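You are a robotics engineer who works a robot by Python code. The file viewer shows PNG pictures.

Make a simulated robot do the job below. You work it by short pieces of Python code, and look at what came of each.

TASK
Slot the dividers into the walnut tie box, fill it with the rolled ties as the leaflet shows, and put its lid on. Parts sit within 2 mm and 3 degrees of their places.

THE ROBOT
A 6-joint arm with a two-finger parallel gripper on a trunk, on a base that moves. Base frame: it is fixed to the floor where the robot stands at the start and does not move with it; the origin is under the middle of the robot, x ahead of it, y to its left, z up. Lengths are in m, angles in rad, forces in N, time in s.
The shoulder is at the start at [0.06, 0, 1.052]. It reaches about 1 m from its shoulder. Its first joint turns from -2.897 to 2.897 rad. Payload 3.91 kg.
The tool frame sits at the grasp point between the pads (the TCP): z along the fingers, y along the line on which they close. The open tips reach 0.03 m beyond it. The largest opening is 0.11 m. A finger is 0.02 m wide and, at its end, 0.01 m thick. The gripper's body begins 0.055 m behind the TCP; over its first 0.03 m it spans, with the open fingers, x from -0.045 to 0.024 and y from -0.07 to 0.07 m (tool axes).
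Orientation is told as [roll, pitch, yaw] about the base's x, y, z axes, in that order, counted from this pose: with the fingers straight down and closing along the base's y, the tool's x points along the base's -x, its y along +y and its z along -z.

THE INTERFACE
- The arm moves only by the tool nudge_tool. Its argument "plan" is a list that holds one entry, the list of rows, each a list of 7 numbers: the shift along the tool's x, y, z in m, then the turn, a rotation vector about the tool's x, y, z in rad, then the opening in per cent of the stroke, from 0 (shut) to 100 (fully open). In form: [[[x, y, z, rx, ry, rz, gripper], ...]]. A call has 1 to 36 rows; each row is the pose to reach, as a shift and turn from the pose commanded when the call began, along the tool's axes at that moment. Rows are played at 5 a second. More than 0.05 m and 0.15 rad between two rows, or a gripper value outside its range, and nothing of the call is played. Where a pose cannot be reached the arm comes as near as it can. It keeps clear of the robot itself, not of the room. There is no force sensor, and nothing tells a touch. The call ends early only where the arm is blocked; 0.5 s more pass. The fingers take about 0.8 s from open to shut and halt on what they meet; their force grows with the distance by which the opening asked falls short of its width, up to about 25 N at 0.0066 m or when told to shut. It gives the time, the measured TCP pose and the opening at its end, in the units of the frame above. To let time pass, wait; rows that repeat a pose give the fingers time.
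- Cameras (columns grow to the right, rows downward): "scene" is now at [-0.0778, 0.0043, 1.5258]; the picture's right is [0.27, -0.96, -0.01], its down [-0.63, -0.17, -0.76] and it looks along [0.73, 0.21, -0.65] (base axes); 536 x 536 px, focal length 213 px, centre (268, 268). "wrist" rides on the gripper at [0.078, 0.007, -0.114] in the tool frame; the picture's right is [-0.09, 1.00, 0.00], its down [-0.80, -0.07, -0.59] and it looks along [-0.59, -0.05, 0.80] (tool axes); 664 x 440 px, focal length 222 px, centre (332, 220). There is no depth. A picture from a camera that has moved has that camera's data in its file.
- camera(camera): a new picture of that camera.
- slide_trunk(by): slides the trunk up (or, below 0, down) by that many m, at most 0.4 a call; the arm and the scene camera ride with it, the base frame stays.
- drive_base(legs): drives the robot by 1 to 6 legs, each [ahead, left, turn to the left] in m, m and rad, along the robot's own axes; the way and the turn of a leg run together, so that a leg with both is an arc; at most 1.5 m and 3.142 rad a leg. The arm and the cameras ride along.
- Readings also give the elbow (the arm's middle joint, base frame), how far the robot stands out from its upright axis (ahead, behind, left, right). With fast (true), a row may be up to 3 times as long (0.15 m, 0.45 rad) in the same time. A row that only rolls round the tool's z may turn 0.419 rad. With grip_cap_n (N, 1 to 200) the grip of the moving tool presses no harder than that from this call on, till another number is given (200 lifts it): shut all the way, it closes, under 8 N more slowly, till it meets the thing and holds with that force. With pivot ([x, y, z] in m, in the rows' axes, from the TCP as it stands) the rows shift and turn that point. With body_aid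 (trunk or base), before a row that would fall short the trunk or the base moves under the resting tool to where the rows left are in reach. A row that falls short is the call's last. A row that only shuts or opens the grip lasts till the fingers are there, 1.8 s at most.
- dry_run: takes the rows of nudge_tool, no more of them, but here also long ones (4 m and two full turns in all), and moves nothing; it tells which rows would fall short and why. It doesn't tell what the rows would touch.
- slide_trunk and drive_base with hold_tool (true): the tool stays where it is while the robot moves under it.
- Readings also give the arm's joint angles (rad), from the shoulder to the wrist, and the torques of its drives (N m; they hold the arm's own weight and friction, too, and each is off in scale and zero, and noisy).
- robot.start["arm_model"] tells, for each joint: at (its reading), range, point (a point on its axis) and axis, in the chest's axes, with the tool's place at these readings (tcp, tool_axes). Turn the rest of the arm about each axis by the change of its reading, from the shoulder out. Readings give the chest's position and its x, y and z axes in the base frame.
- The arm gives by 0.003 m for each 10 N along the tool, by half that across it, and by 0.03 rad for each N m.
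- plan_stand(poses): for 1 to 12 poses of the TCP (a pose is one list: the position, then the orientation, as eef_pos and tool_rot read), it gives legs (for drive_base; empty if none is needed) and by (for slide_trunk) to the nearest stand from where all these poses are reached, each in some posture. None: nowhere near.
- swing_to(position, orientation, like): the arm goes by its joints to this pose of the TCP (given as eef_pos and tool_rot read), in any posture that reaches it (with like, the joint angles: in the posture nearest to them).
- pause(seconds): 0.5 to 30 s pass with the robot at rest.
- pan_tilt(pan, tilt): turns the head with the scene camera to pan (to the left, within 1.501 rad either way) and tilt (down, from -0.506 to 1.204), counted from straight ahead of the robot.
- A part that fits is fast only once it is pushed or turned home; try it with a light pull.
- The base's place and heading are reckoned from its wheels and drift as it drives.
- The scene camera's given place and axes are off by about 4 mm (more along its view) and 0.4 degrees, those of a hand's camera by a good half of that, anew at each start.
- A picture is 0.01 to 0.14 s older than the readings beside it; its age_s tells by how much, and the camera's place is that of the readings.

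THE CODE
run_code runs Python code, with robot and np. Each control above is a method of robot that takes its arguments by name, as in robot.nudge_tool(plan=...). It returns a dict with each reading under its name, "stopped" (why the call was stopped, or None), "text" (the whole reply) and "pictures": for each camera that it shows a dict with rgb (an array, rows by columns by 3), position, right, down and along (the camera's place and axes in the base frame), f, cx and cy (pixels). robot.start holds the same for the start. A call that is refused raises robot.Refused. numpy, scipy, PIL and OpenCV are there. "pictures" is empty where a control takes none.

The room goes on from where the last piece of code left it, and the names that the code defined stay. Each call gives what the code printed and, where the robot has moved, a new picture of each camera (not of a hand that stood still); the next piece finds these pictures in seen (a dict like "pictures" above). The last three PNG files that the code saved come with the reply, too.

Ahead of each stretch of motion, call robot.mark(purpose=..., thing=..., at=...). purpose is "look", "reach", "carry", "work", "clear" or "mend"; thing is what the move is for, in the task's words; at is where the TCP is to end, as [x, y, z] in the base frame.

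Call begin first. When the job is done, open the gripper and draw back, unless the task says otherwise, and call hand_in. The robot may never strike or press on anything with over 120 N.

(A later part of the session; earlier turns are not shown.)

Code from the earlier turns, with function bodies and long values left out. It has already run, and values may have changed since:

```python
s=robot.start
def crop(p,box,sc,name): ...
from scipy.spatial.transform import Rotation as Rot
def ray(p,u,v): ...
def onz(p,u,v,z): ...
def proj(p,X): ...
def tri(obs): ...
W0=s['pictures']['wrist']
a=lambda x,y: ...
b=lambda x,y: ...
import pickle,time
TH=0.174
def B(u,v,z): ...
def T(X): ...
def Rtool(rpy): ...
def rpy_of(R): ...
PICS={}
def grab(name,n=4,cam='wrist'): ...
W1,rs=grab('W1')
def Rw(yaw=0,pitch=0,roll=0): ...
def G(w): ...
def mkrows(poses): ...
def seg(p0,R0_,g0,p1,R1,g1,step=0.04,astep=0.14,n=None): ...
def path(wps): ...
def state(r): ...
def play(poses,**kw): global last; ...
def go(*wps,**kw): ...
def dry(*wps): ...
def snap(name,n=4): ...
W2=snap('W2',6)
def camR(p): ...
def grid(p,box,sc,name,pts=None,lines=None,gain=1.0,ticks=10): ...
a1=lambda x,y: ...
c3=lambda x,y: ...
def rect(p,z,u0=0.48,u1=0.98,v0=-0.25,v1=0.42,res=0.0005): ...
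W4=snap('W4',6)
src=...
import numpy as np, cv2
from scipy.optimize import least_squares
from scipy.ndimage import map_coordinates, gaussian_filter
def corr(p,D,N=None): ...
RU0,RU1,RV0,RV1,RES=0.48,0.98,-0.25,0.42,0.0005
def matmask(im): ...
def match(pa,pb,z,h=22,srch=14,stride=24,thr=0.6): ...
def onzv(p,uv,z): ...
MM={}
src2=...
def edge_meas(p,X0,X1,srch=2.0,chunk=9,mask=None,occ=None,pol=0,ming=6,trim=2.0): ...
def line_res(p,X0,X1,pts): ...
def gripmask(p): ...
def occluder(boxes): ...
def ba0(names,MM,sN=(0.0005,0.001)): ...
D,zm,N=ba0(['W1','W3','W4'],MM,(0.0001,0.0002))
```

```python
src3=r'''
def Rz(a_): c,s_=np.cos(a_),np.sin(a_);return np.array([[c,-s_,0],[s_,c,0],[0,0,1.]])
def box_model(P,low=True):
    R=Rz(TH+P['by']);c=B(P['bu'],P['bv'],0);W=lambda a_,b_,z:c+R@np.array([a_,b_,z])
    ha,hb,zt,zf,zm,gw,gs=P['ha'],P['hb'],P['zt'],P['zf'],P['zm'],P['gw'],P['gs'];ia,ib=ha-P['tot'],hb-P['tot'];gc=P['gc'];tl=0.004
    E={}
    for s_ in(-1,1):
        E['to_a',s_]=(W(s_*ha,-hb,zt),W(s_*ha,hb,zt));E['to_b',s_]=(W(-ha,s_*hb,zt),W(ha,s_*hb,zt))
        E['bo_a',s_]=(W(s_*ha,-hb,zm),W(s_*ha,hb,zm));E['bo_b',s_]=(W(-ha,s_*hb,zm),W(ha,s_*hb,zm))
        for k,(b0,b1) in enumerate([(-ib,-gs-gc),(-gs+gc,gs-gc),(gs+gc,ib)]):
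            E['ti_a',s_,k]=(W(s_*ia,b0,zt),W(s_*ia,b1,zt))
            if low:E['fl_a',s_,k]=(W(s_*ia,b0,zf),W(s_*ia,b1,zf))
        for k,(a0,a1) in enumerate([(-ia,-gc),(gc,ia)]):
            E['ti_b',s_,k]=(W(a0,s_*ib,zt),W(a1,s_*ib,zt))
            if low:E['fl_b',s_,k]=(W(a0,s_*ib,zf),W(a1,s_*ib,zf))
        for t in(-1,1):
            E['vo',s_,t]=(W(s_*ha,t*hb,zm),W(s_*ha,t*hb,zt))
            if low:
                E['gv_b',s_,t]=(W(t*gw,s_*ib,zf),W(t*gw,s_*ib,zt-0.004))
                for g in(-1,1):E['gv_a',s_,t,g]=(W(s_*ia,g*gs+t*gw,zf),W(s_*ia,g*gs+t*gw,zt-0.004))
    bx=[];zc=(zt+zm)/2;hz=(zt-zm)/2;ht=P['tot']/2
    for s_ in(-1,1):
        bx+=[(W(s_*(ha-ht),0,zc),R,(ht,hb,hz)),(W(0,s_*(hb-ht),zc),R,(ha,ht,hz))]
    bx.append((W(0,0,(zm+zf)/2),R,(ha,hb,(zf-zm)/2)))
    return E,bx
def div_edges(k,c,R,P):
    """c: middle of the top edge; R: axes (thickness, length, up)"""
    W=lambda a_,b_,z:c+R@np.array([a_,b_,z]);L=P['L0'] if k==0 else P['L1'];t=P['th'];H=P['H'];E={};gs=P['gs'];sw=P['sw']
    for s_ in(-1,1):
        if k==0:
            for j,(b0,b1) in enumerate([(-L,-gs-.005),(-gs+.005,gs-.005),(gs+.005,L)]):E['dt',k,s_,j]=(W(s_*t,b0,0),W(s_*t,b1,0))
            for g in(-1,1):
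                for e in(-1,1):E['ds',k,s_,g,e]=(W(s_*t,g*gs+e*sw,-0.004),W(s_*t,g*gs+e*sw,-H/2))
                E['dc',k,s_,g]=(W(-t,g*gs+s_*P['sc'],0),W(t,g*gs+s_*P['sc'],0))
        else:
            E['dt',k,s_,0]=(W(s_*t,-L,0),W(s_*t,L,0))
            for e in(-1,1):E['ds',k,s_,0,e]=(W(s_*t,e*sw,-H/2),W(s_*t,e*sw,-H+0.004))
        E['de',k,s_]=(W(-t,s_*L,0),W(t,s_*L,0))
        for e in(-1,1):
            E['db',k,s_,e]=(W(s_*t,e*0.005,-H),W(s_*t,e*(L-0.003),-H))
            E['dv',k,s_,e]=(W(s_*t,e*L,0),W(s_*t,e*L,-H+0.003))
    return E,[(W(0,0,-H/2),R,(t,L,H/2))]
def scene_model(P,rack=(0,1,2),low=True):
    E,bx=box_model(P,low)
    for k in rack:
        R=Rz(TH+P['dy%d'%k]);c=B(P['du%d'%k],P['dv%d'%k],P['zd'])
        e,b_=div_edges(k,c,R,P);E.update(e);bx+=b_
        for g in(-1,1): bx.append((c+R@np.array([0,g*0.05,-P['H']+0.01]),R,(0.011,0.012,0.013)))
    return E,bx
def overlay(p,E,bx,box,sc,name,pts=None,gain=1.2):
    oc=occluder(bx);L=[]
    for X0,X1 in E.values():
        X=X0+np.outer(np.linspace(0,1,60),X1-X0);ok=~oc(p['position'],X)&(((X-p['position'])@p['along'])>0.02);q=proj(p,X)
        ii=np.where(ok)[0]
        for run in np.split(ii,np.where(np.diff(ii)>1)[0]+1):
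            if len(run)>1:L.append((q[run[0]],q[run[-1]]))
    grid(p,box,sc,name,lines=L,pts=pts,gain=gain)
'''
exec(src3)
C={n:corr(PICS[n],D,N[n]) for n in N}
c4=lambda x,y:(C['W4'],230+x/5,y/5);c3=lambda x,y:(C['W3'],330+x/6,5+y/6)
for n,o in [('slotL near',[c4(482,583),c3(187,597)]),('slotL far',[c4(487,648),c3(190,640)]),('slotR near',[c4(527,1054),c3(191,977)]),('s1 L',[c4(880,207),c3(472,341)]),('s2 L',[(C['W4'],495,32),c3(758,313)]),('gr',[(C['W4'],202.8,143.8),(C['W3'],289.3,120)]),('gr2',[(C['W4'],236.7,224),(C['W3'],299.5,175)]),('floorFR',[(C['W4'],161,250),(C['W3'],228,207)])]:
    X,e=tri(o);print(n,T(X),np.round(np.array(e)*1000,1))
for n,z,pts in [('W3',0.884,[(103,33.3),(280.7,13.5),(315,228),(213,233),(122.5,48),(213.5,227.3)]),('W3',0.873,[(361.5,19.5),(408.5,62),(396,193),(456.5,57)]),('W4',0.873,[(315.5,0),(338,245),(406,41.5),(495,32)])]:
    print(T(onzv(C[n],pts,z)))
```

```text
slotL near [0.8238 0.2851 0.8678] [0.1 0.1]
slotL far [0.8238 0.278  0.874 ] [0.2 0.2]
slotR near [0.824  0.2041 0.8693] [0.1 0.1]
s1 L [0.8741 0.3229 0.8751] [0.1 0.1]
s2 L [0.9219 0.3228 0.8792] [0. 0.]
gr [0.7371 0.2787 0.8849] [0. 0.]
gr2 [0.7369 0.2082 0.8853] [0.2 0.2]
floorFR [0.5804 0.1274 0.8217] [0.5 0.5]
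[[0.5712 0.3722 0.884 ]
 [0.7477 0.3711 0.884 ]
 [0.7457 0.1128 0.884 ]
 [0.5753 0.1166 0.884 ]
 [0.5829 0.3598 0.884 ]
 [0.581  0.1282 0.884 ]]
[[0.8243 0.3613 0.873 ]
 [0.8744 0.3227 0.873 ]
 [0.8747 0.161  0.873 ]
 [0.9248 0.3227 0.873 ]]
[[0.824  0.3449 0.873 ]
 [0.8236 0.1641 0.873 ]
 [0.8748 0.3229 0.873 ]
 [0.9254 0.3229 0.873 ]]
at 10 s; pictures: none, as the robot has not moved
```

```python
P=dict(bu=0.6595,bv=0.2432,by=0.0,ha=0.087,hb=0.128,zt=0.8845,zf=0.821,zm=0.8135,gw=0.003,gs=0.0398,tot=0.012,gc=0.005,
 zd=0.874,H=0.054,th=0.0025,L0=0.1195,L1=0.0805,sw=0.003,sc=0.0045,du0=0.824,dv0=0.2425,dy0=0.,du1=0.8745,dv1=0.242,dy1=0.,du2=0.9248,dv2=0.242,dy2=0.)
VW={n:dict(rack=(0,1,2),low=True,N=N.get(n,np.zeros(6))) for n in ('W1','W2','W3','W4')}
src4=r'''
def cam(n): return corr(PICS[n],D,VW[n]['N'])
def vmodel(P,n):
    v=VW[n];E,bx=scene_model(P,v['rack'],v['low'])
    if 'extra' in v:
        e,b_=v['extra'](P,n);E.update(e);bx+=b_
    return E,bx
def measure(n,srch):
    p=cam(n);E,bx=vmodel(P,n);oc=occluder(bx);mk=gripmask(p);M={}
    if 'mask' in VW[n]:
        mk=mk.astype(np.uint8)
        for poly in VW[n]['mask']: cv2.fillPoly(mk,[np.array(poly,np.int32)],1)
        mk=mk>0
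    for k,(X0,X1) in E.items():
        if k[0] in VW[n].get('skip',()): continue
        o=edge_meas(p,X0,X1,srch=srch,mask=mk,occ=oc,trim=1.0 if k[0] in('de','dc') else 2.0)
        if o:M[k]=np.array(o)
    VW[n]['M']=M
def bundle(names,free,freeD=True,sN=(0.0003,0.0006),freeN=None,verbose=True,extra=None):
    global D
    freeN=names if freeN is None else freeN
    P0=dict(P);nf=len(free)
    def unpack(x):
        Q=dict(P0);Q.update(zip(free,x[:nf]));Dd=x[nf:nf+6] if freeD else D
        Nn={n:VW[n]['N'] for n in VW};Nn.update({n:x[nf+6+6*i:nf+12+6*i] for i,n in enumerate(freeN)});return Q,Dd,Nn
    def f(x):
        Q,Dd,Nn=unpack(x);C={n:corr(PICS[n],Dd,Nn[n]) for n in VW}
        r=[x[nf:nf+3]/0.002,x[nf+3:nf+6]/0.004,(x[:nf]-x0[:nf])/0.02]
        for n in freeN:r+=[Nn[n][:3]/sN[0],Nn[n][3:]/sN[1]]
        if extra is not None:r.append(extra(Q,Dd,C))
        r2=[np.zeros(0)]
        for (a_,b_),m in MM.items():
            if len(m) and (a_ in names or b_ in names) and a_ in VW and b_ in VW: r2.append(((proj(C[a_],onzv(C[b_],m[:,2:4],Q['zm']))-m[:,:2])/0.2).ravel())
        for n in names:
            E,_=vmodel(Q,n)
            for k,m in VW[n]['M'].items():
                r2.append(line_res(C[n],*E[k],m)/(0.3*max(1,np.sqrt(len(m)/4))))
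        r2=np.concatenate(r2);r2=np.sign(r2)*np.sqrt(4*np.log1p(r2**2/4))
        return np.concatenate(r+[r2])
    x0=np.concatenate([[P0[k] for k in free],D]+[VW[n]['N'] for n in freeN])
    o=least_squares(f,x0,x_scale=1e-3,diff_step=None,max_nfev=15);sd=np.sqrt(np.diag(np.linalg.inv(o.jac.T@o.jac)))
    Q,Dd,Nn=unpack(o.x);P.update(Q);D=np.array(Dd)
    for n in freeN:VW[n]['N']=Nn[n]
    if verbose:
        print('cost %.0f n %d'%(o.cost,len(o.fun)),' '.join('%s=%.4f(%.1f)'%(k,P[k],1000*s_) for k,s_ in zip(free,sd)))
        if freeD:print('D',D,'sd',sd[nf:nf+6])
        for i,n in enumerate(freeN):print(' ',n,(1000*VW[n]['N']).round(2),'sd',(1000*sd[nf+6+6*i:nf+12+6*i]).round(2))
def show(n,box,sc,name,gain=1.2):
    E,bx=vmodel(P,n);M=VW[n].get('M',{});pts=np.concatenate([m[:,:2] for m in M.values()]) if M else None
    overlay(cam(n),E,bx,box,sc,name,pts=pts,gain=gain)
'''
exec(src4)
VW['W4']['mask']=[[(0,225),(95,305),(95,440),(0,440)]]
VW['W1']['mask']=[[(264,30),(445,30),(445,175),(264,175)]]
free=[k for k in P if k not in('gc',)]
t0=time.time()
for it,sr in enumerate((2.5,2.0,1.5)):
    for n in VW: measure(n,sr)
    bundle(list(VW),free,verbose=it==2)
print(time.time()-t0)
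show('W3',(100,0,470,245),4,'a.png');show('W4',(0,0,500,300),3,'b.png');show('W1',(434,20,664,245),5,'c.png')
```

```text
cost 134 n 1018 bu=0.6570(0.4) bv=0.2428(0.8) by=-0.0026(1.7) ha=0.0885(0.2) hb=0.1284(0.2) zt=0.8863(1.3) zf=0.8222(1.4) zm=0.8145(1.4) gw=0.0029(0.1) gs=0.0396(0.1) tot=0.0117(0.1) zd=0.8764(1.3) H=0.0497(0.3) th=0.0025(0.0) L0=0.1197(0.3) L1=0.0802(0.2) sw=0.0030(0.1) sc=0.0042(0.1) du0=0.8229(0.4) dv0=0.2421(0.6) dy0=-0.0006(1.8) du1=0.8731(0.4) dv1=0.2423(0.6) dy1=-0.0005(2.1) du2=0.9234(0.5) dv2=0.2422(0.5) dy2=0.0001(2.1)
D [ 0.0006  0.0006 -0.0018 -0.0008  0.001  -0.0025] sd [0.0005 0.0011 0.0006 0.0007 0.0011 0.0014]
  W1 [ 0.06  0.08 -0.05  0.52  0.17 -0.2 ] sd [0.29 0.28 0.28 0.54 0.5  0.48]
  W2 [ 0.01 -0.19  0.05  0.14 -0.09 -0.1 ] sd [0.29 0.29 0.3  0.59 0.59 0.59]
  W3 [ 0.12  0.35 -0.19 -0.84 -0.22 -0.  ] sd [0.23 0.23 0.22 0.51 0.47 0.44]
  W4 [-0.17 -0.22  0.15  0.16  0.16  0.25] sd [0.23 0.24 0.25 0.5  0.45 0.43]
66.00324320793152
at 10 s; pictures: a.png, b.png, c.png
```

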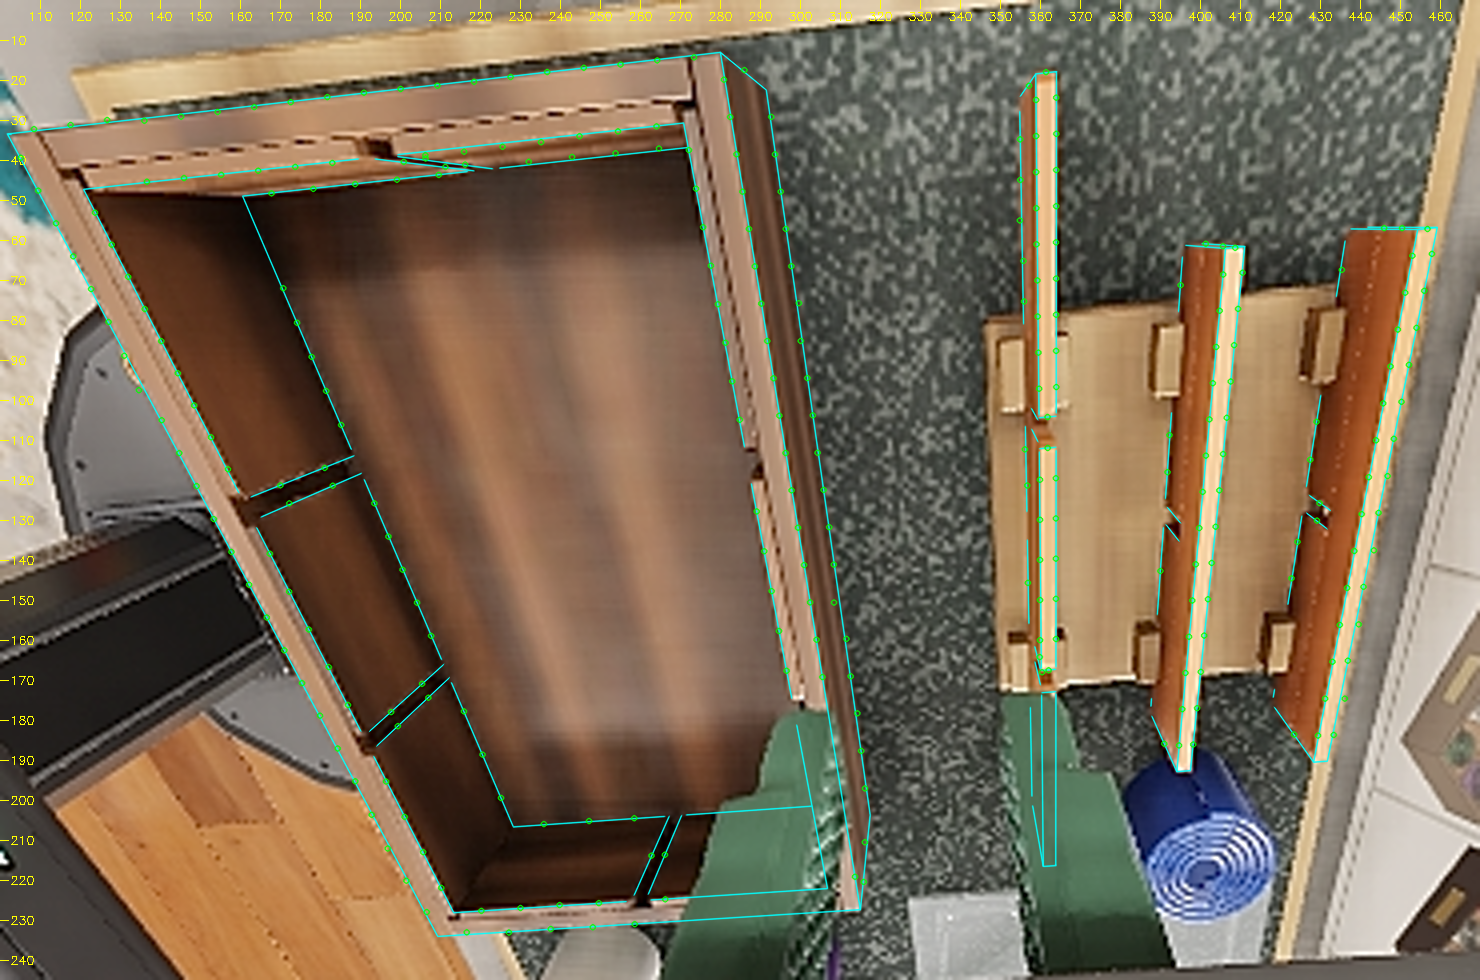

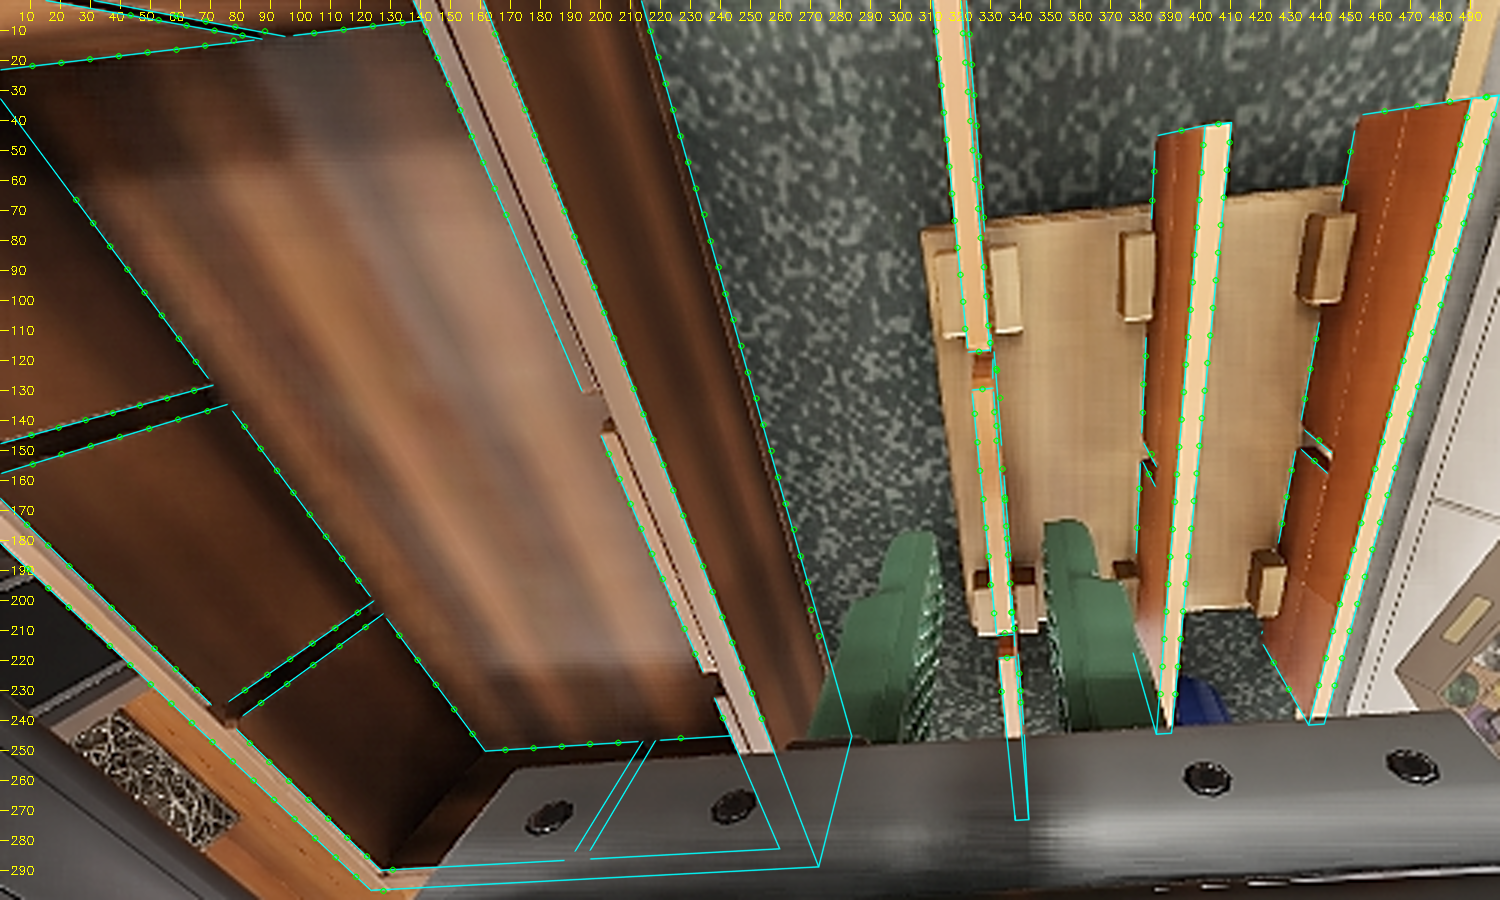

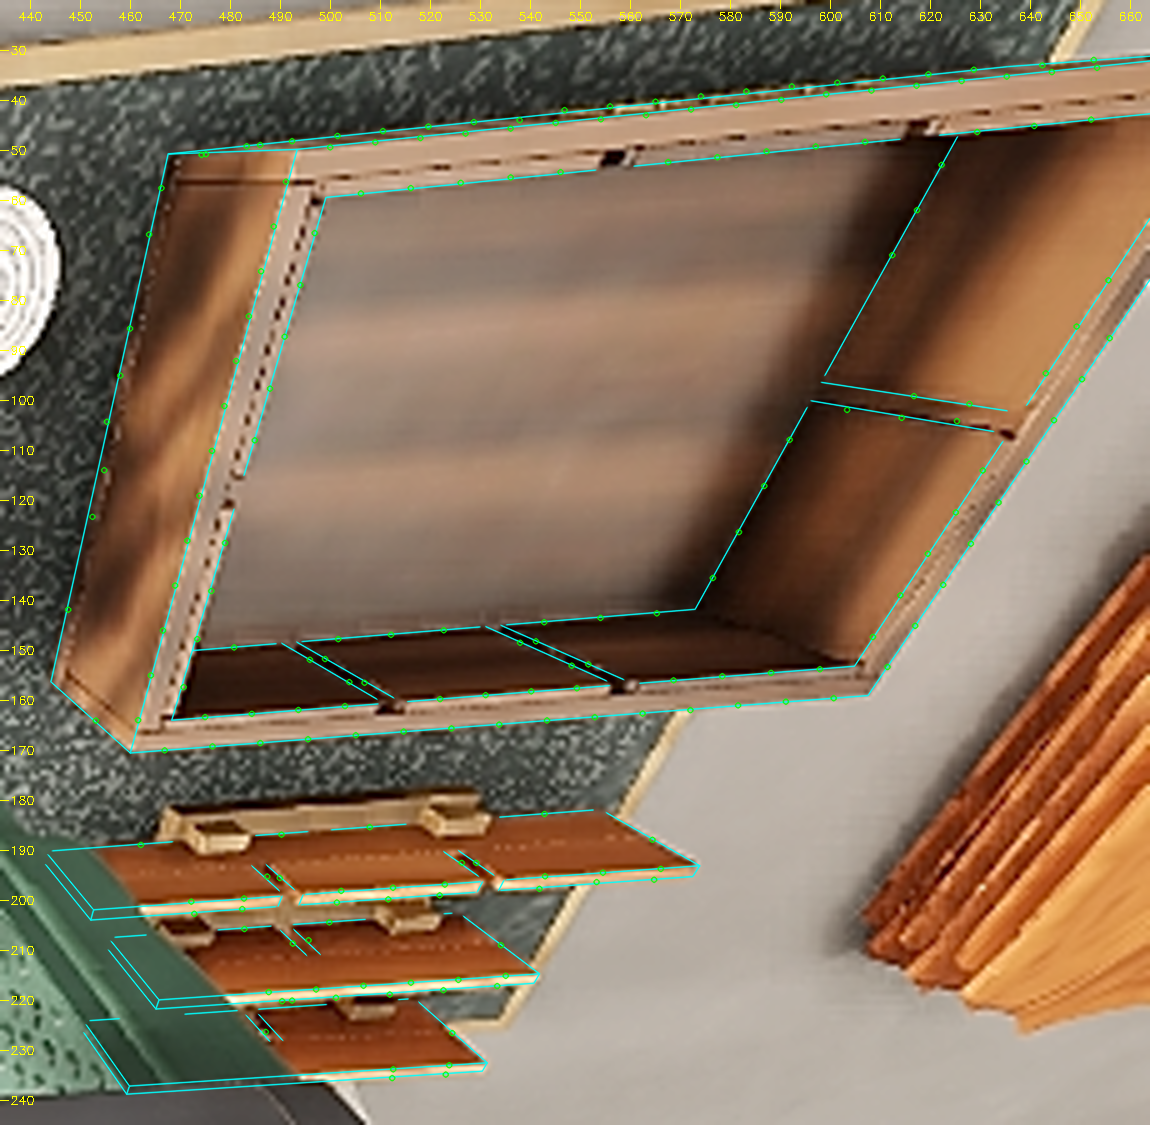

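```python
for n in ('W2','W3','W4'):
    p=PICS[n];c_=p['cmd'];print(n,c_['R'].T@(p['position']-c_['p']),Rot.from_matrix(c_['R'].T@camR(p)).as_rotvec())
def mount():
    ps=[p for p in PICS.values() if p.get('eef_pos') is not None]+[dict(W0,eef_pos=np.array(s['eef_pos']),tool_rot=s['tool_rot'])]
    t=np.array([Rtool(p['tool_rot']).T@(p['position']-p['eef_pos']) for p in ps]);R=Rot.from_matrix([Rtool(p['tool_rot']).T@camR(p) for p in ps])
    return t.mean(0),R.mean().as_matrix(),t.std(0),len(ps)
MT,MR,sd_,n_=mount();print(MT,MR.T,sd_,n_)
def toolcam():
    return corr(dict(position=MT,right=MR[:,0],down=MR[:,1],along=MR[:,2],f=221.6,cx=332.,cy=220.),D)
def tool_of(n):
    p=corr(PICS[n],np.zeros(6),VW[n]['N'] if n in VW else None);R=camR(p)@MR.T;return p['position']-R@MT,R
for n in VW:
    p_,R_=tool_of(n);print(n,T(p_),rpy_of(R_)-[0,0,TH])
TC=toolcam();print(TC)
def onx(p,pts,x):
    out=[]
    for u_,v_ in pts:
        o,d=ray(p,u_,v_);out.append(o+d*(x-o[0])/d[0])
    return np.array(out)
# finger outline in tool axes
print(onx(TC,[(347.8,174),(360,173.3),(363.5,178),(366,192.5),(373.7,193.5),(388,241),(355.5,243)],0.01)*1000)
print(onx(TC,[(310.5,177.2),(299.5,178),(296,184),(293,198),(285,200),(269,245),(300,247)],0.01)*1000)
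grid(W1,(165,160,275,265),8,'a.png',gain=1.6);grid(W2,(395,155,505,250),8,'b.png',gain=1.6);grid(W4,(260,165,400,255),8,'c.png',gain=1.6)
```

```text
W2 [ 0.0744  0.0061 -0.1181] [-0.4855 -0.5267  1.5952]
W3 [ 0.0789  0.0068 -0.1161] [-0.4784 -0.526   1.5962]
W4 [ 0.0764  0.0064 -0.1151] [-0.4817 -0.5229  1.5965]
[ 0.0777  0.0068 -0.1152] [[-0.0882  0.9961 -0.0004]
 [-0.8002 -0.0711 -0.5955]
 [-0.5932 -0.0522  0.8034]] [0.0008 0.0008 0.0004] 5
W1 [ 0.6333 -0.1137  1.1512] [ 0.0009  0.0005 -0.0019]
W2 [0.8205 0.1296 1.1043] [-0.0009 -0.7614  0.0027]
W3 [0.7848 0.2563 1.0511] [-0.0026  0.0027 -1.5703]
W4 [0.8223 0.2412 0.9244] [ 0.0018  0.0034 -1.5693]
{'position': array([ 0.0782,  0.0074, -0.117 ]), 'right': array([-0.0856,  0.9963,  0.0003]), 'down': array([-0.8   , -0.0686, -0.5961]), 'along': array([-0.5939, -0.0513,  0.8029]), 'f': 221.6, 'cx': 332.0, 'cy': 220.0}
[[ 10.      12.7291  28.6938]
 [ 10.      21.3184  28.2604]
 [ 10.      22.901   20.5055]
 [ 10.      22.1788   0.8231]
 [ 10.      26.5411  -1.0413]
 [ 10.      26.5301 -43.3472]
 [ 10.      12.0832 -43.3134]]
[[ 10.     -13.9384  28.2897]
 [ 10.     -21.8986  28.4062]
 [ 10.     -23.2449  19.3949]
 [ 10.     -22.6513   0.7585]
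 [ 10.     -27.3631  -0.9379]
 [ 10.     -28.0135 -40.9543]
 [ 10.     -13.0687 -43.6417]]
at 10 s; pictures: a.png, b.png, c.png
```

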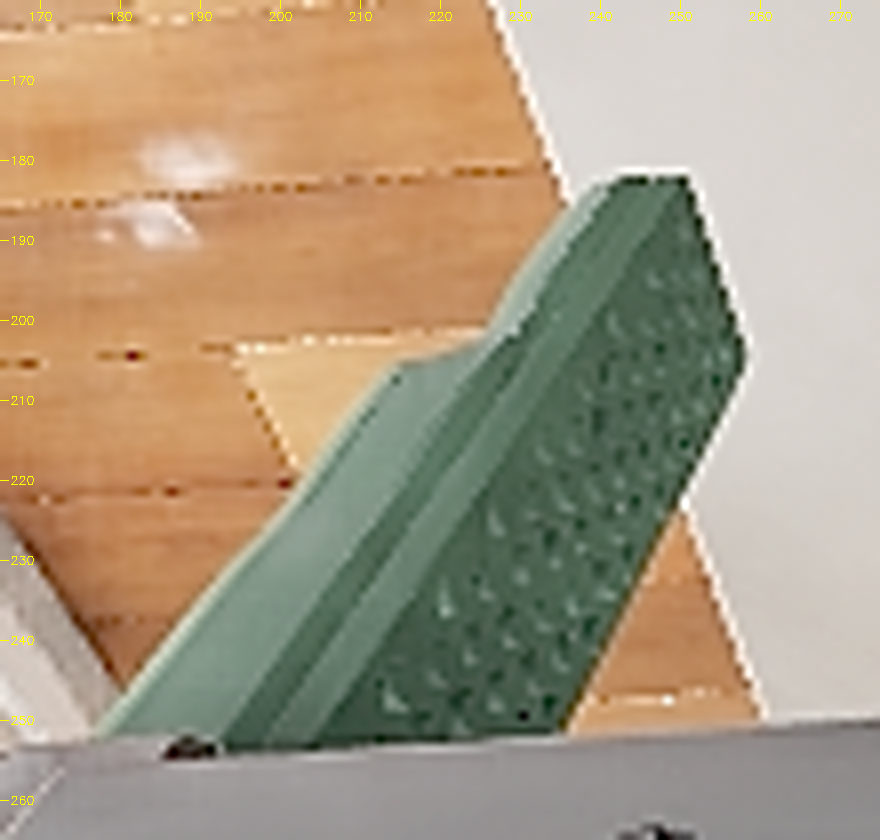

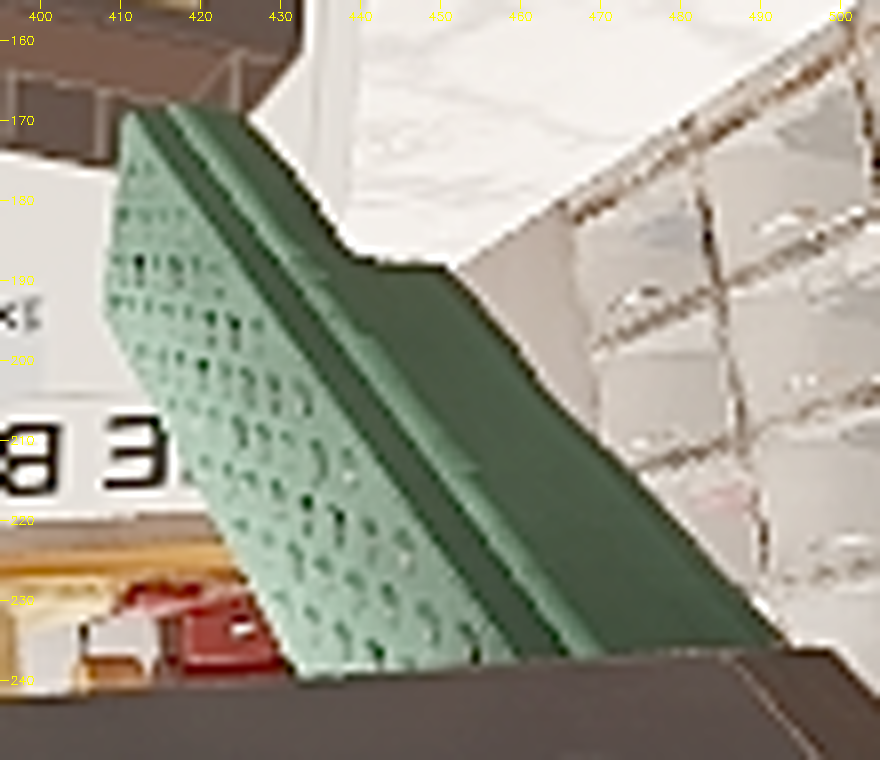

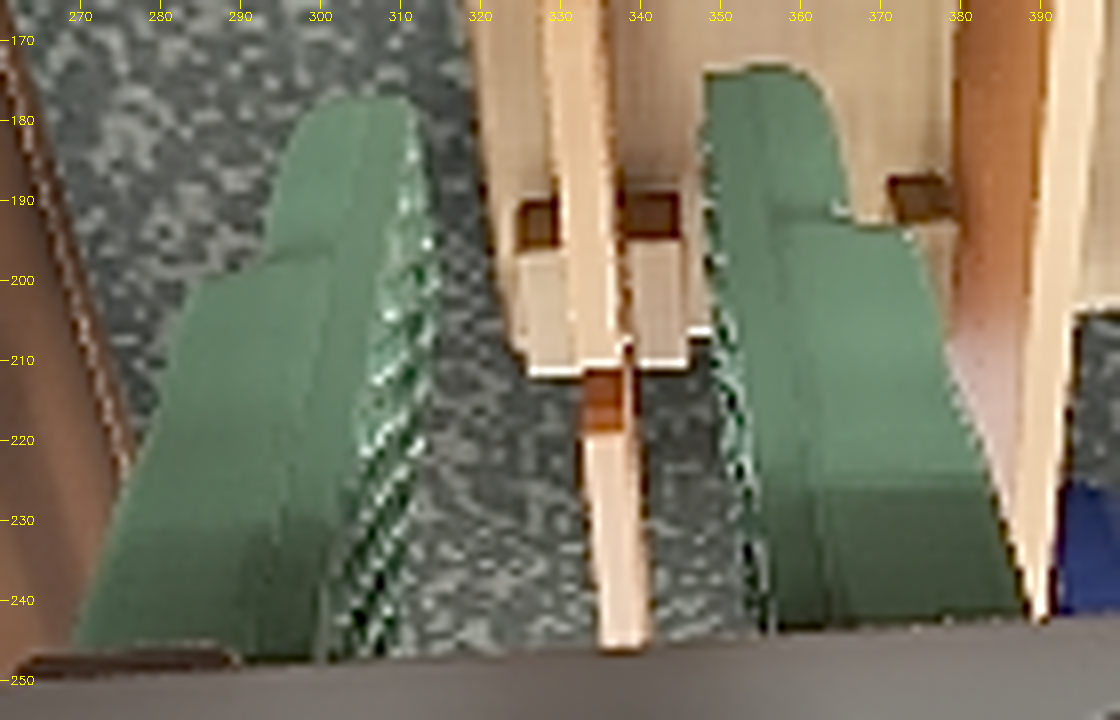

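```python
go(dict(p=(0.8235,0.2428,0.883),step=0.015),dict(g=0,n=1))
W5=snap('W5',6)
p_,R_=tool_of('W5');print(T(p_),rpy_of(R_)-[0,0,TH])
grid(W5,(230,0,450,260),5,'a.png')
```

```text
t 12.0 tcp [0.8235 0.2429 0.8838] cmd [0.8235 0.2428 0.883 ] err mm [-0.   0.1  0.8] rot err [ 0.001  -0.001   0.0008] rpy [ 0.001  0.001 -1.57 ] grip 0.0039 stopped None
 q [-0.36, 0.995, 0.0, 1.173, 0.0, 0.972, 1.929] tau [0.36, -25.18, 0.53, -6.03, -0.84, 0.0, 0.14] trunk [-0.467, 0.073] chest [0.1579, 0.1209, 1.0564] [0.0015, 0.001, 1.0] base [0.1572, 0.1177, 0.174]
[0.823  0.2426 0.8828] [ 0.0008  0.0016 -1.57  ]
at 12 s; pictures: scene, wrist, a.png
```

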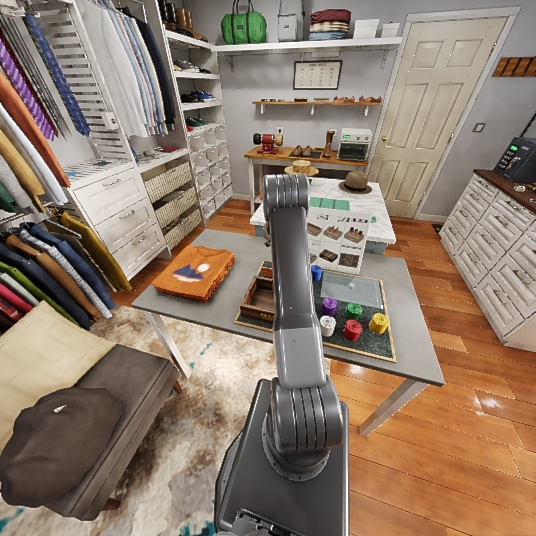

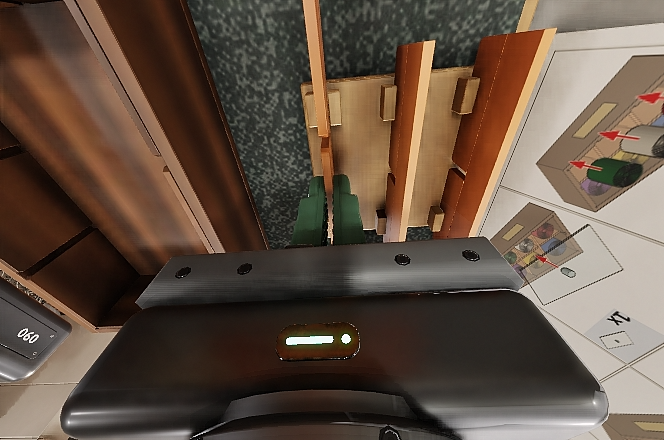

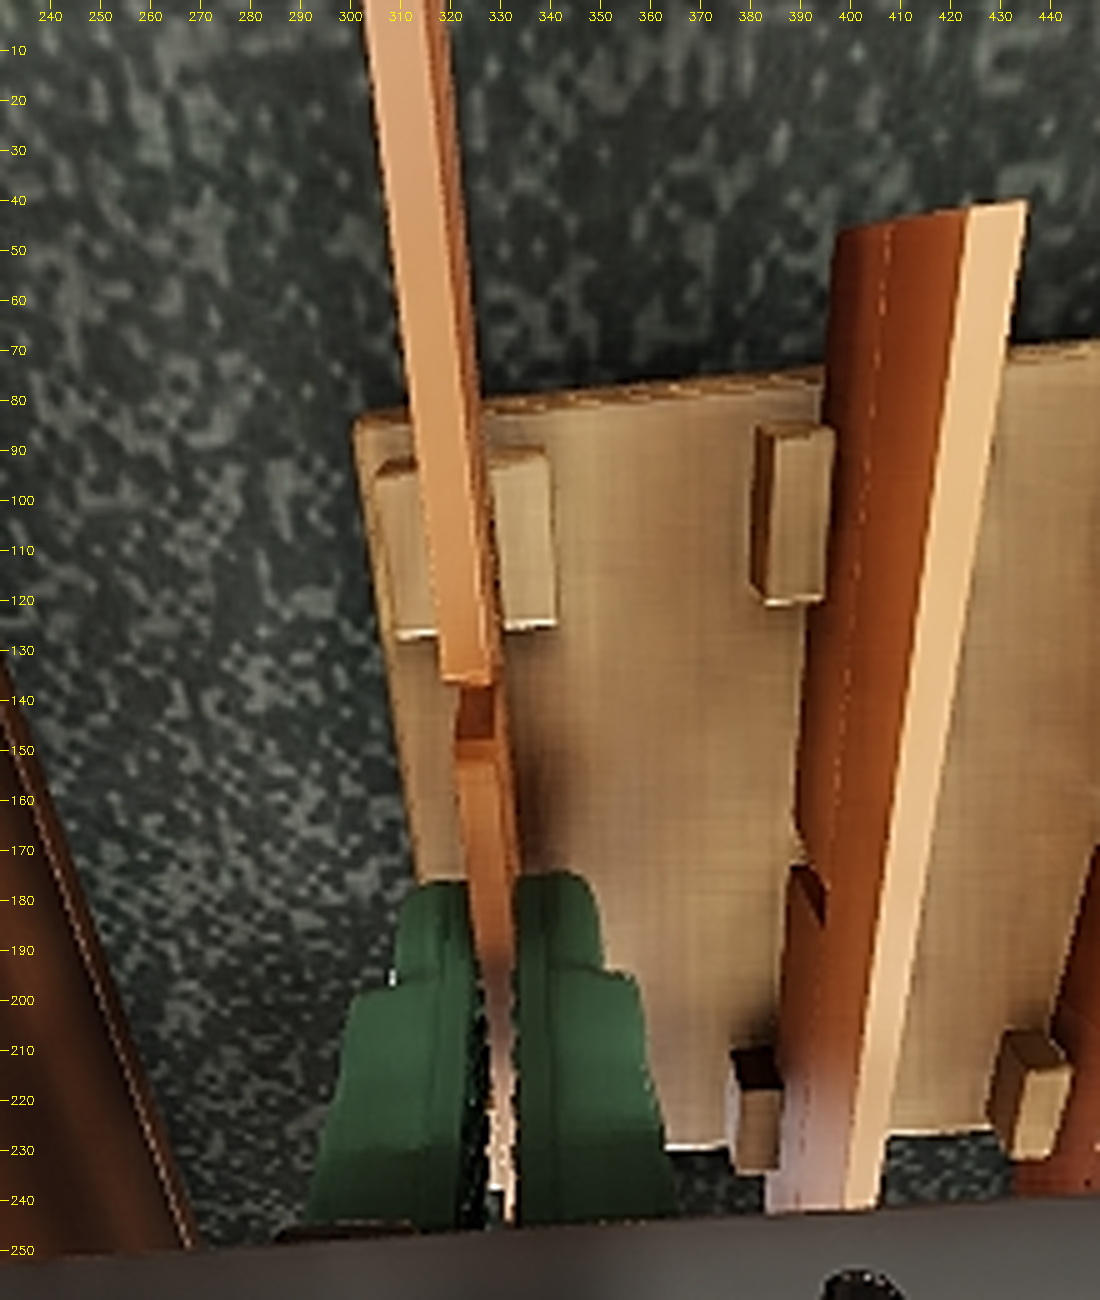

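```python
robot.mark(purpose="carry",thing="long divider",at=B(0.6575,0.2435,0.8785).tolist())
YL=-np.pi/2-0.002
go(dict(p=(0.8235,0.2428,0.918),step=0.018),dict(p=(0.815,0.243,0.950)),dict(p=(0.79,0.243,0.967)),dict(p=(0.68,0.2435,0.967),R=Rw(YL)),dict(p=(0.6625,0.2435,0.963)),dict(p=(0.6575,0.2435,0.957)),dict(p=(0.6575,0.2435,0.949)))
W6=snap('W6',6)
p_,R_=tool_of('W6');print(T(p_),rpy_of(R_)-[0,0,TH])
grid(W6,(150,0,520,260),4,'a.png')
```

```text
t 15.2 tcp [0.6558 0.2426 0.9493] cmd [0.6575 0.2435 0.949 ] err mm [-1.7 -0.9  0.3] rot err [ 0.001  -0.001   0.0028] rpy [ 0.001  0.001 -1.57 ] grip 0.0039 stopped None
 q [-0.49, 0.627, 0.0, 1.684, 0.0, 0.831, 2.059] tau [0.28, -18.17, 0.82, -5.0, -0.72, -0.06, 0.05] trunk [-0.467, 0.073] chest [0.1561, 0.1209, 1.057] [0.0009, 0.0009, 1.0] base [0.1571, 0.1177, 0.174]
[0.6575 0.2424 0.9502] [ 0.0003 -0.0004 -1.5687]
at 15 s; pictures: scene, wrist, a.png
```

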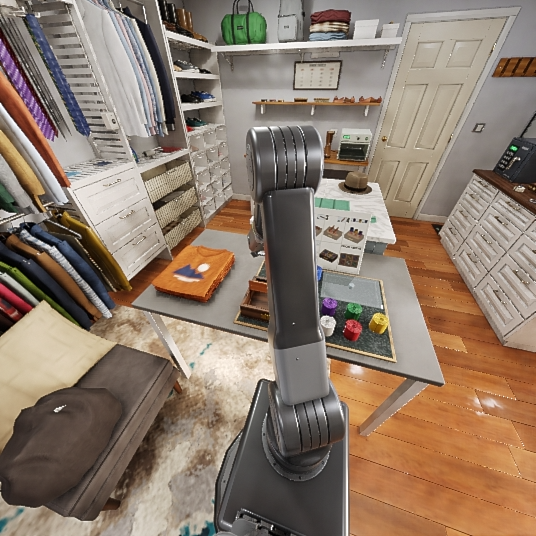

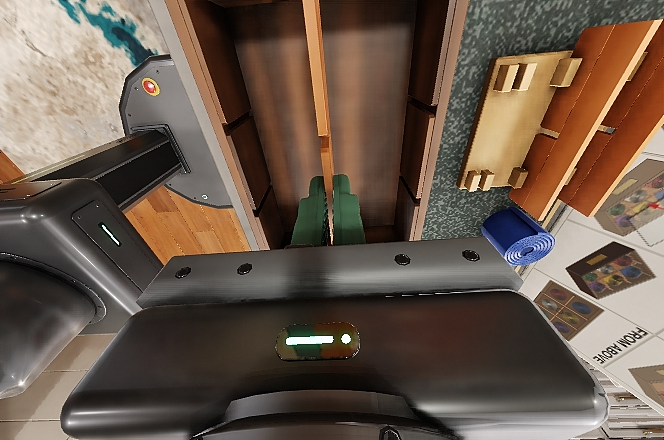

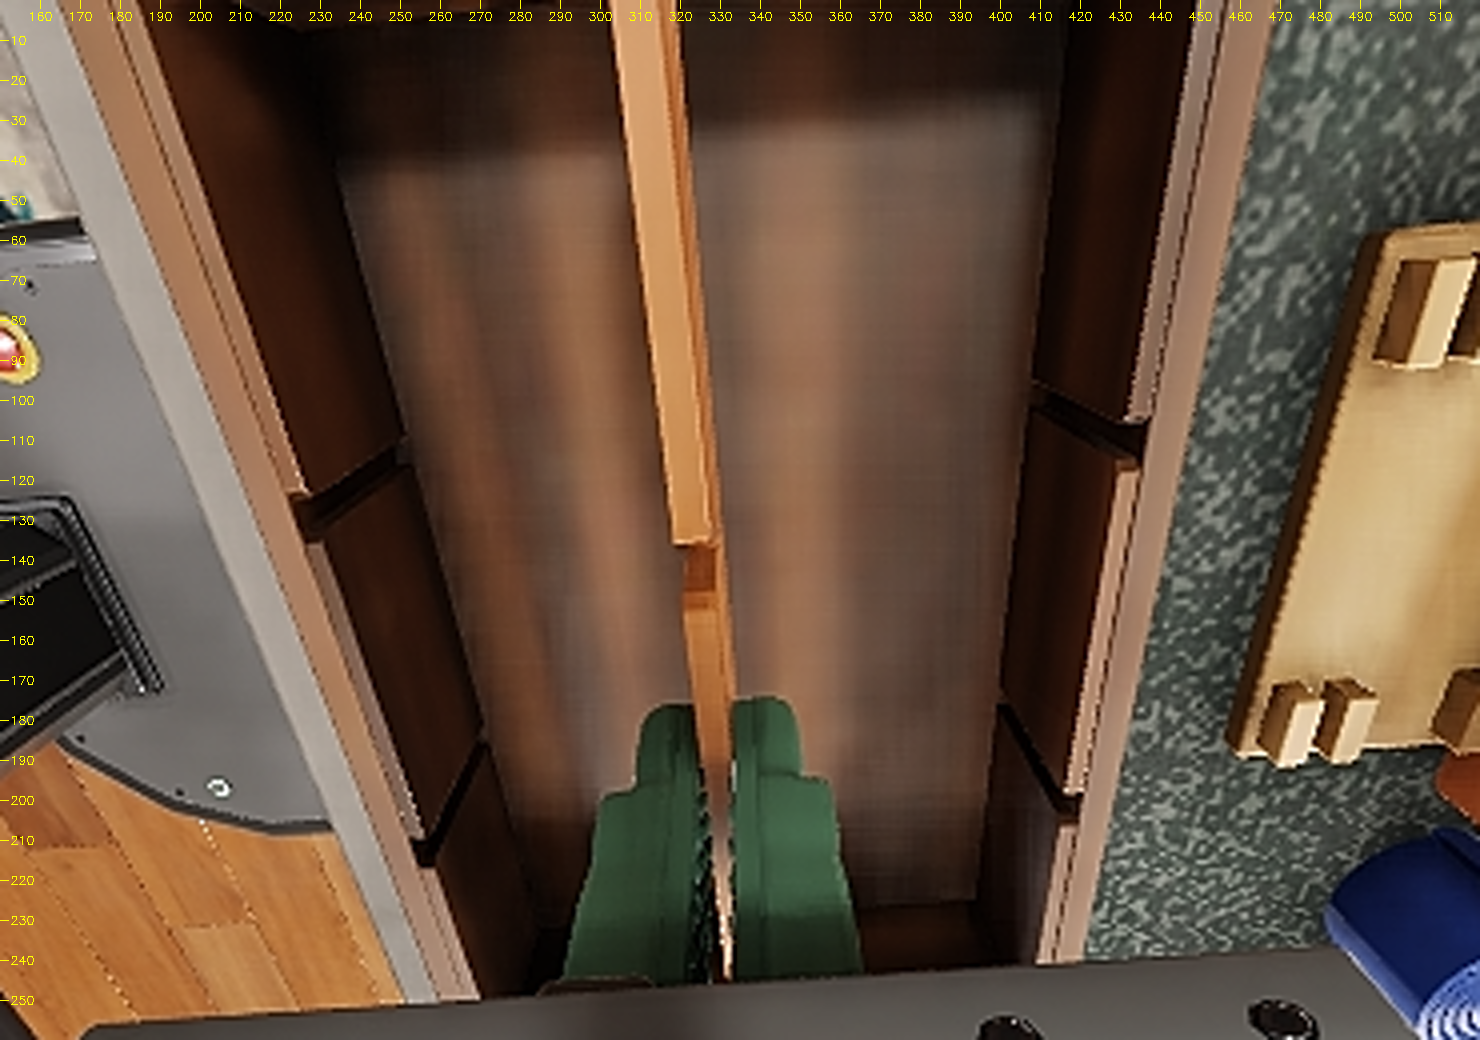

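```python
src5=r'''
def addview(n,rack,low=True,mats=(),**kw):
    VW[n]=dict(rack=rack,low=low,N=np.zeros(6),**kw)
    for m_ in mats:
        m=match(cam(m_),cam(n),P['zm'],thr=0.75,stride=30);MM[m_,n]=m;print('mat',m_,n,len(m))
def fingmask(n):
    # held divider hides what is behind it
    return [[(298,0),(326,0),(338,176),(318,176)]]
def heldfit(n,k,c0,R0_,pri=(0.002,0.0001,0.0001,0.0005,0.003,0.01),verbose=True):
    """fit divider k (top middle c0, axes R0_) to view n; priors in its own axes: thickness, length, up, rot x,y,z"""
    p=cam(n);x=np.zeros(6);mk=gripmask(p)
    pose=lambda x:(c0+R0_@x[:3],R0_@Rot.from_rotvec(x[3:]).as_matrix())
    for sr in(2.0,1.5):
        E,bx=div_edges(k,*pose(x),P);oc=occluder(bx);M={}
        for key,(X0,X1) in E.items():
            o=edge_meas(p,X0,X1,srch=sr,mask=mk,occ=oc,trim=1.0 if key[0] in('de','dc') else 2.0)
            if o:M[key]=np.array(o)
        def f(x):
            E,_=div_edges(k,*pose(x),P);r=np.concatenate([line_res(p,*E[key],m)/(0.3*max(1,np.sqrt(len(m)/4))) for key,m in M.items()])
            return np.concatenate([x/np.array(pri),np.sign(r)*np.sqrt(4*np.log1p(r**2/4))])
        o=least_squares(f,x,x_scale=1e-3);x=o.x
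    if verbose:
        E,_=div_edges(k,*pose(x),P)
        print('held',(1000*x).round(2),'sd',(1000*np.sqrt(np.diag(np.linalg.inv(o.jac.T@o.jac)))).round(2),{key:(len(m),round(float(line_res(p,*E[key],m).mean()),2)) for key,m in M.items()})
    return (*pose(x),M)
def carry(c,R,n0,n1):
    p0,p1=cam(n0),cam(n1);Q=camR(p1)@camR(p0).T
    return p1['position']+Q@(c-p0['position']),Q@R
def inbox(X): return (np.asarray(X)-B(P['bu'],P['bv'],0))@Rz(TH+P['by'])
def ends(k,c,R):
    L=P['L0'] if k==0 else P['L1']
    for nm,b_,z in(('top mid',0,0),('bot +',L,-P['H']),('bot -',-L,-P['H']),('bot mid',0,-P['H'])): print('  ',nm,(1000*inbox(c+R@np.array([0,b_,z]))).round(2))
'''
exec(src5)
addview('W5',(1,2),mats=('W4','W3'),mask=fingmask('W5')+[[(0,270),(75,325),(75,440),(0,440)]])
addview('W6',(1,2),mats=('W3','W1'),mask=fingmask('W6'))
t0=time.time()
for n in('W5','W6'):measure(n,2.5)
bundle(['W5','W6'],[],freeD=False,verbose=False,sN=(0.0005,0.001))
for n in VW:measure(n,1.5)
bundle(list(VW),free)
print(time.time()-t0)
c5,R5,M5=heldfit('W5',0,B(P['du0'],P['dv0'],P['zd']),Rz(TH+P['dy0']),pri=(0.002,0.0005,0.0005,0.001,0.01,0.01))
c6,R6=carry(c5,R5,'W5','W6');ends(0,c6,R6)
c6,R6,M6=heldfit('W6',0,c6,R6,pri=(0.002,0.0005,0.0005,0.001,0.01,0.01));ends(0,c6,R6)
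E,bx=vmodel(P,'W6');e,b_=div_edges(0,c6,R6,P);E.update(e)
overlay(cam('W6'),E,bx+b_,(150,0,520,260),4,'a.png',pts=np.concatenate([m[:,:2] for m in list(M6.values())+list(VW['W6']['M'].values())]),gain=1.4)
```

```text
mat W4 W5 19
mat W3 W5 21
mat W3 W6 8
mat W1 W6 7
cost 191 n 1666 bu=0.6574(0.3) bv=0.2411(0.6) by=-0.0002(1.3) ha=0.0882(0.1) hb=0.1279(0.2) zt=0.8886(1.0) zf=0.8248(1.1) zm=0.8170(1.1) gw=0.0029(0.0) gs=0.0395(0.1) tot=0.0116(0.0) zd=0.8787(1.0) H=0.0496(0.1) th=0.0025(0.0) L0=0.1192(0.3) L1=0.0797(0.1) sw=0.0031(0.1) sc=0.0042(0.1) du0=0.8225(0.3) dv0=0.2408(0.4) dy0=0.0012(1.5) du1=0.8725(0.3) dv1=0.2413(0.4) dy1=0.0010(1.5) du2=0.9226(0.4) dv2=0.2412(0.4) dy2=0.0016(1.6)
D [ 0.0004  0.0026 -0.0017  0.0003  0.0015 -0.0045] sd [0.0004 0.0009 0.0005 0.0005 0.0008 0.001 ]
  W1 [ 0.04  0.17 -0.07  0.41  0.31 -0.02] sd [0.29 0.28 0.27 0.52 0.46 0.44]
  W2 [ 0.06 -0.25  0.04  0.21 -0.04 -0.06] sd [0.29 0.29 0.29 0.59 0.59 0.59]
  W3 [ 0.2   0.58 -0.06 -1.41 -0.06  0.05] sd [0.19 0.2  0.18 0.46 0.42 0.38]
  W4 [-0.29  0.16 -0.16 -0.3   0.23  0.29] sd [0.18 0.18 0.17 0.45 0.37 0.35]
  W5 [ 0.17  0.02 -0.13 -0.15  0.27 -0.46] sd [0.18 0.18 0.19 0.44 0.37 0.36]
  W6 [-0.17 -0.63  0.34  1.25 -0.67  0.1 ] sd [0.21 0.2  0.18 0.48 0.42 0.39]
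31.404919147491455
held [ 0.12  0.44 -0.28 -0.05 -1.78  1.33] sd [0.1  0.21 0.47 1.   2.31 1.43] {('dt', 0, -1, 1): (4, 0.19), ('dt', 0, -1, 2): (13, 0.15), ('dc', 0, -1, 1): (1, 0.54), ('dt', 0, 1, 1): (4, -0.26), ('dt', 0, 1, 2): (14, -0.05), ('ds', 0, 1, 1, -1): (1, -0.38), ('ds', 0, 1, 1, 1): (1, -0.24), ('dc', 0, 1, 1): (1, -0.56), ('db', 0, 1, 1): (17, 0.11)}
   top mid [ -0.71   0.32 944.98]
   bot + [ -1.01 119.48 895.33]
   bot - [  -0.31 -118.91  895.49]
   bot mid [ -0.66   0.29 895.41]
held [ 0.19  0.2  -0.06 -0.01 -0.78  3.15] sd [0.1  0.2  0.47 1.   2.18 1.37] {('dt', 0, -1, 1): (4, -0.0), ('dt', 0, -1, 2): (14, 0.07), ('dc', 0, -1, 1): (1, 1.32), ('dt', 0, 1, 1): (2, 0.41), ('dt', 0, 1, 2): (14, -0.11), ('ds', 0, 1, 1, -1): (1, -0.49), ('ds', 0, 1, 1, 1): (1, -1.1), ('dc', 0, 1, 1): (1, -0.2), ('db', 0, 1, 1): (17, 0.03)}
   top mid [ -0.52   0.52 944.92]
   bot + [ -1.16 119.69 895.27]
   bot - [   0.29 -118.7   895.43]
   bot mid [ -0.43   0.49 895.35]
at 15 s; pictures: a.png
```

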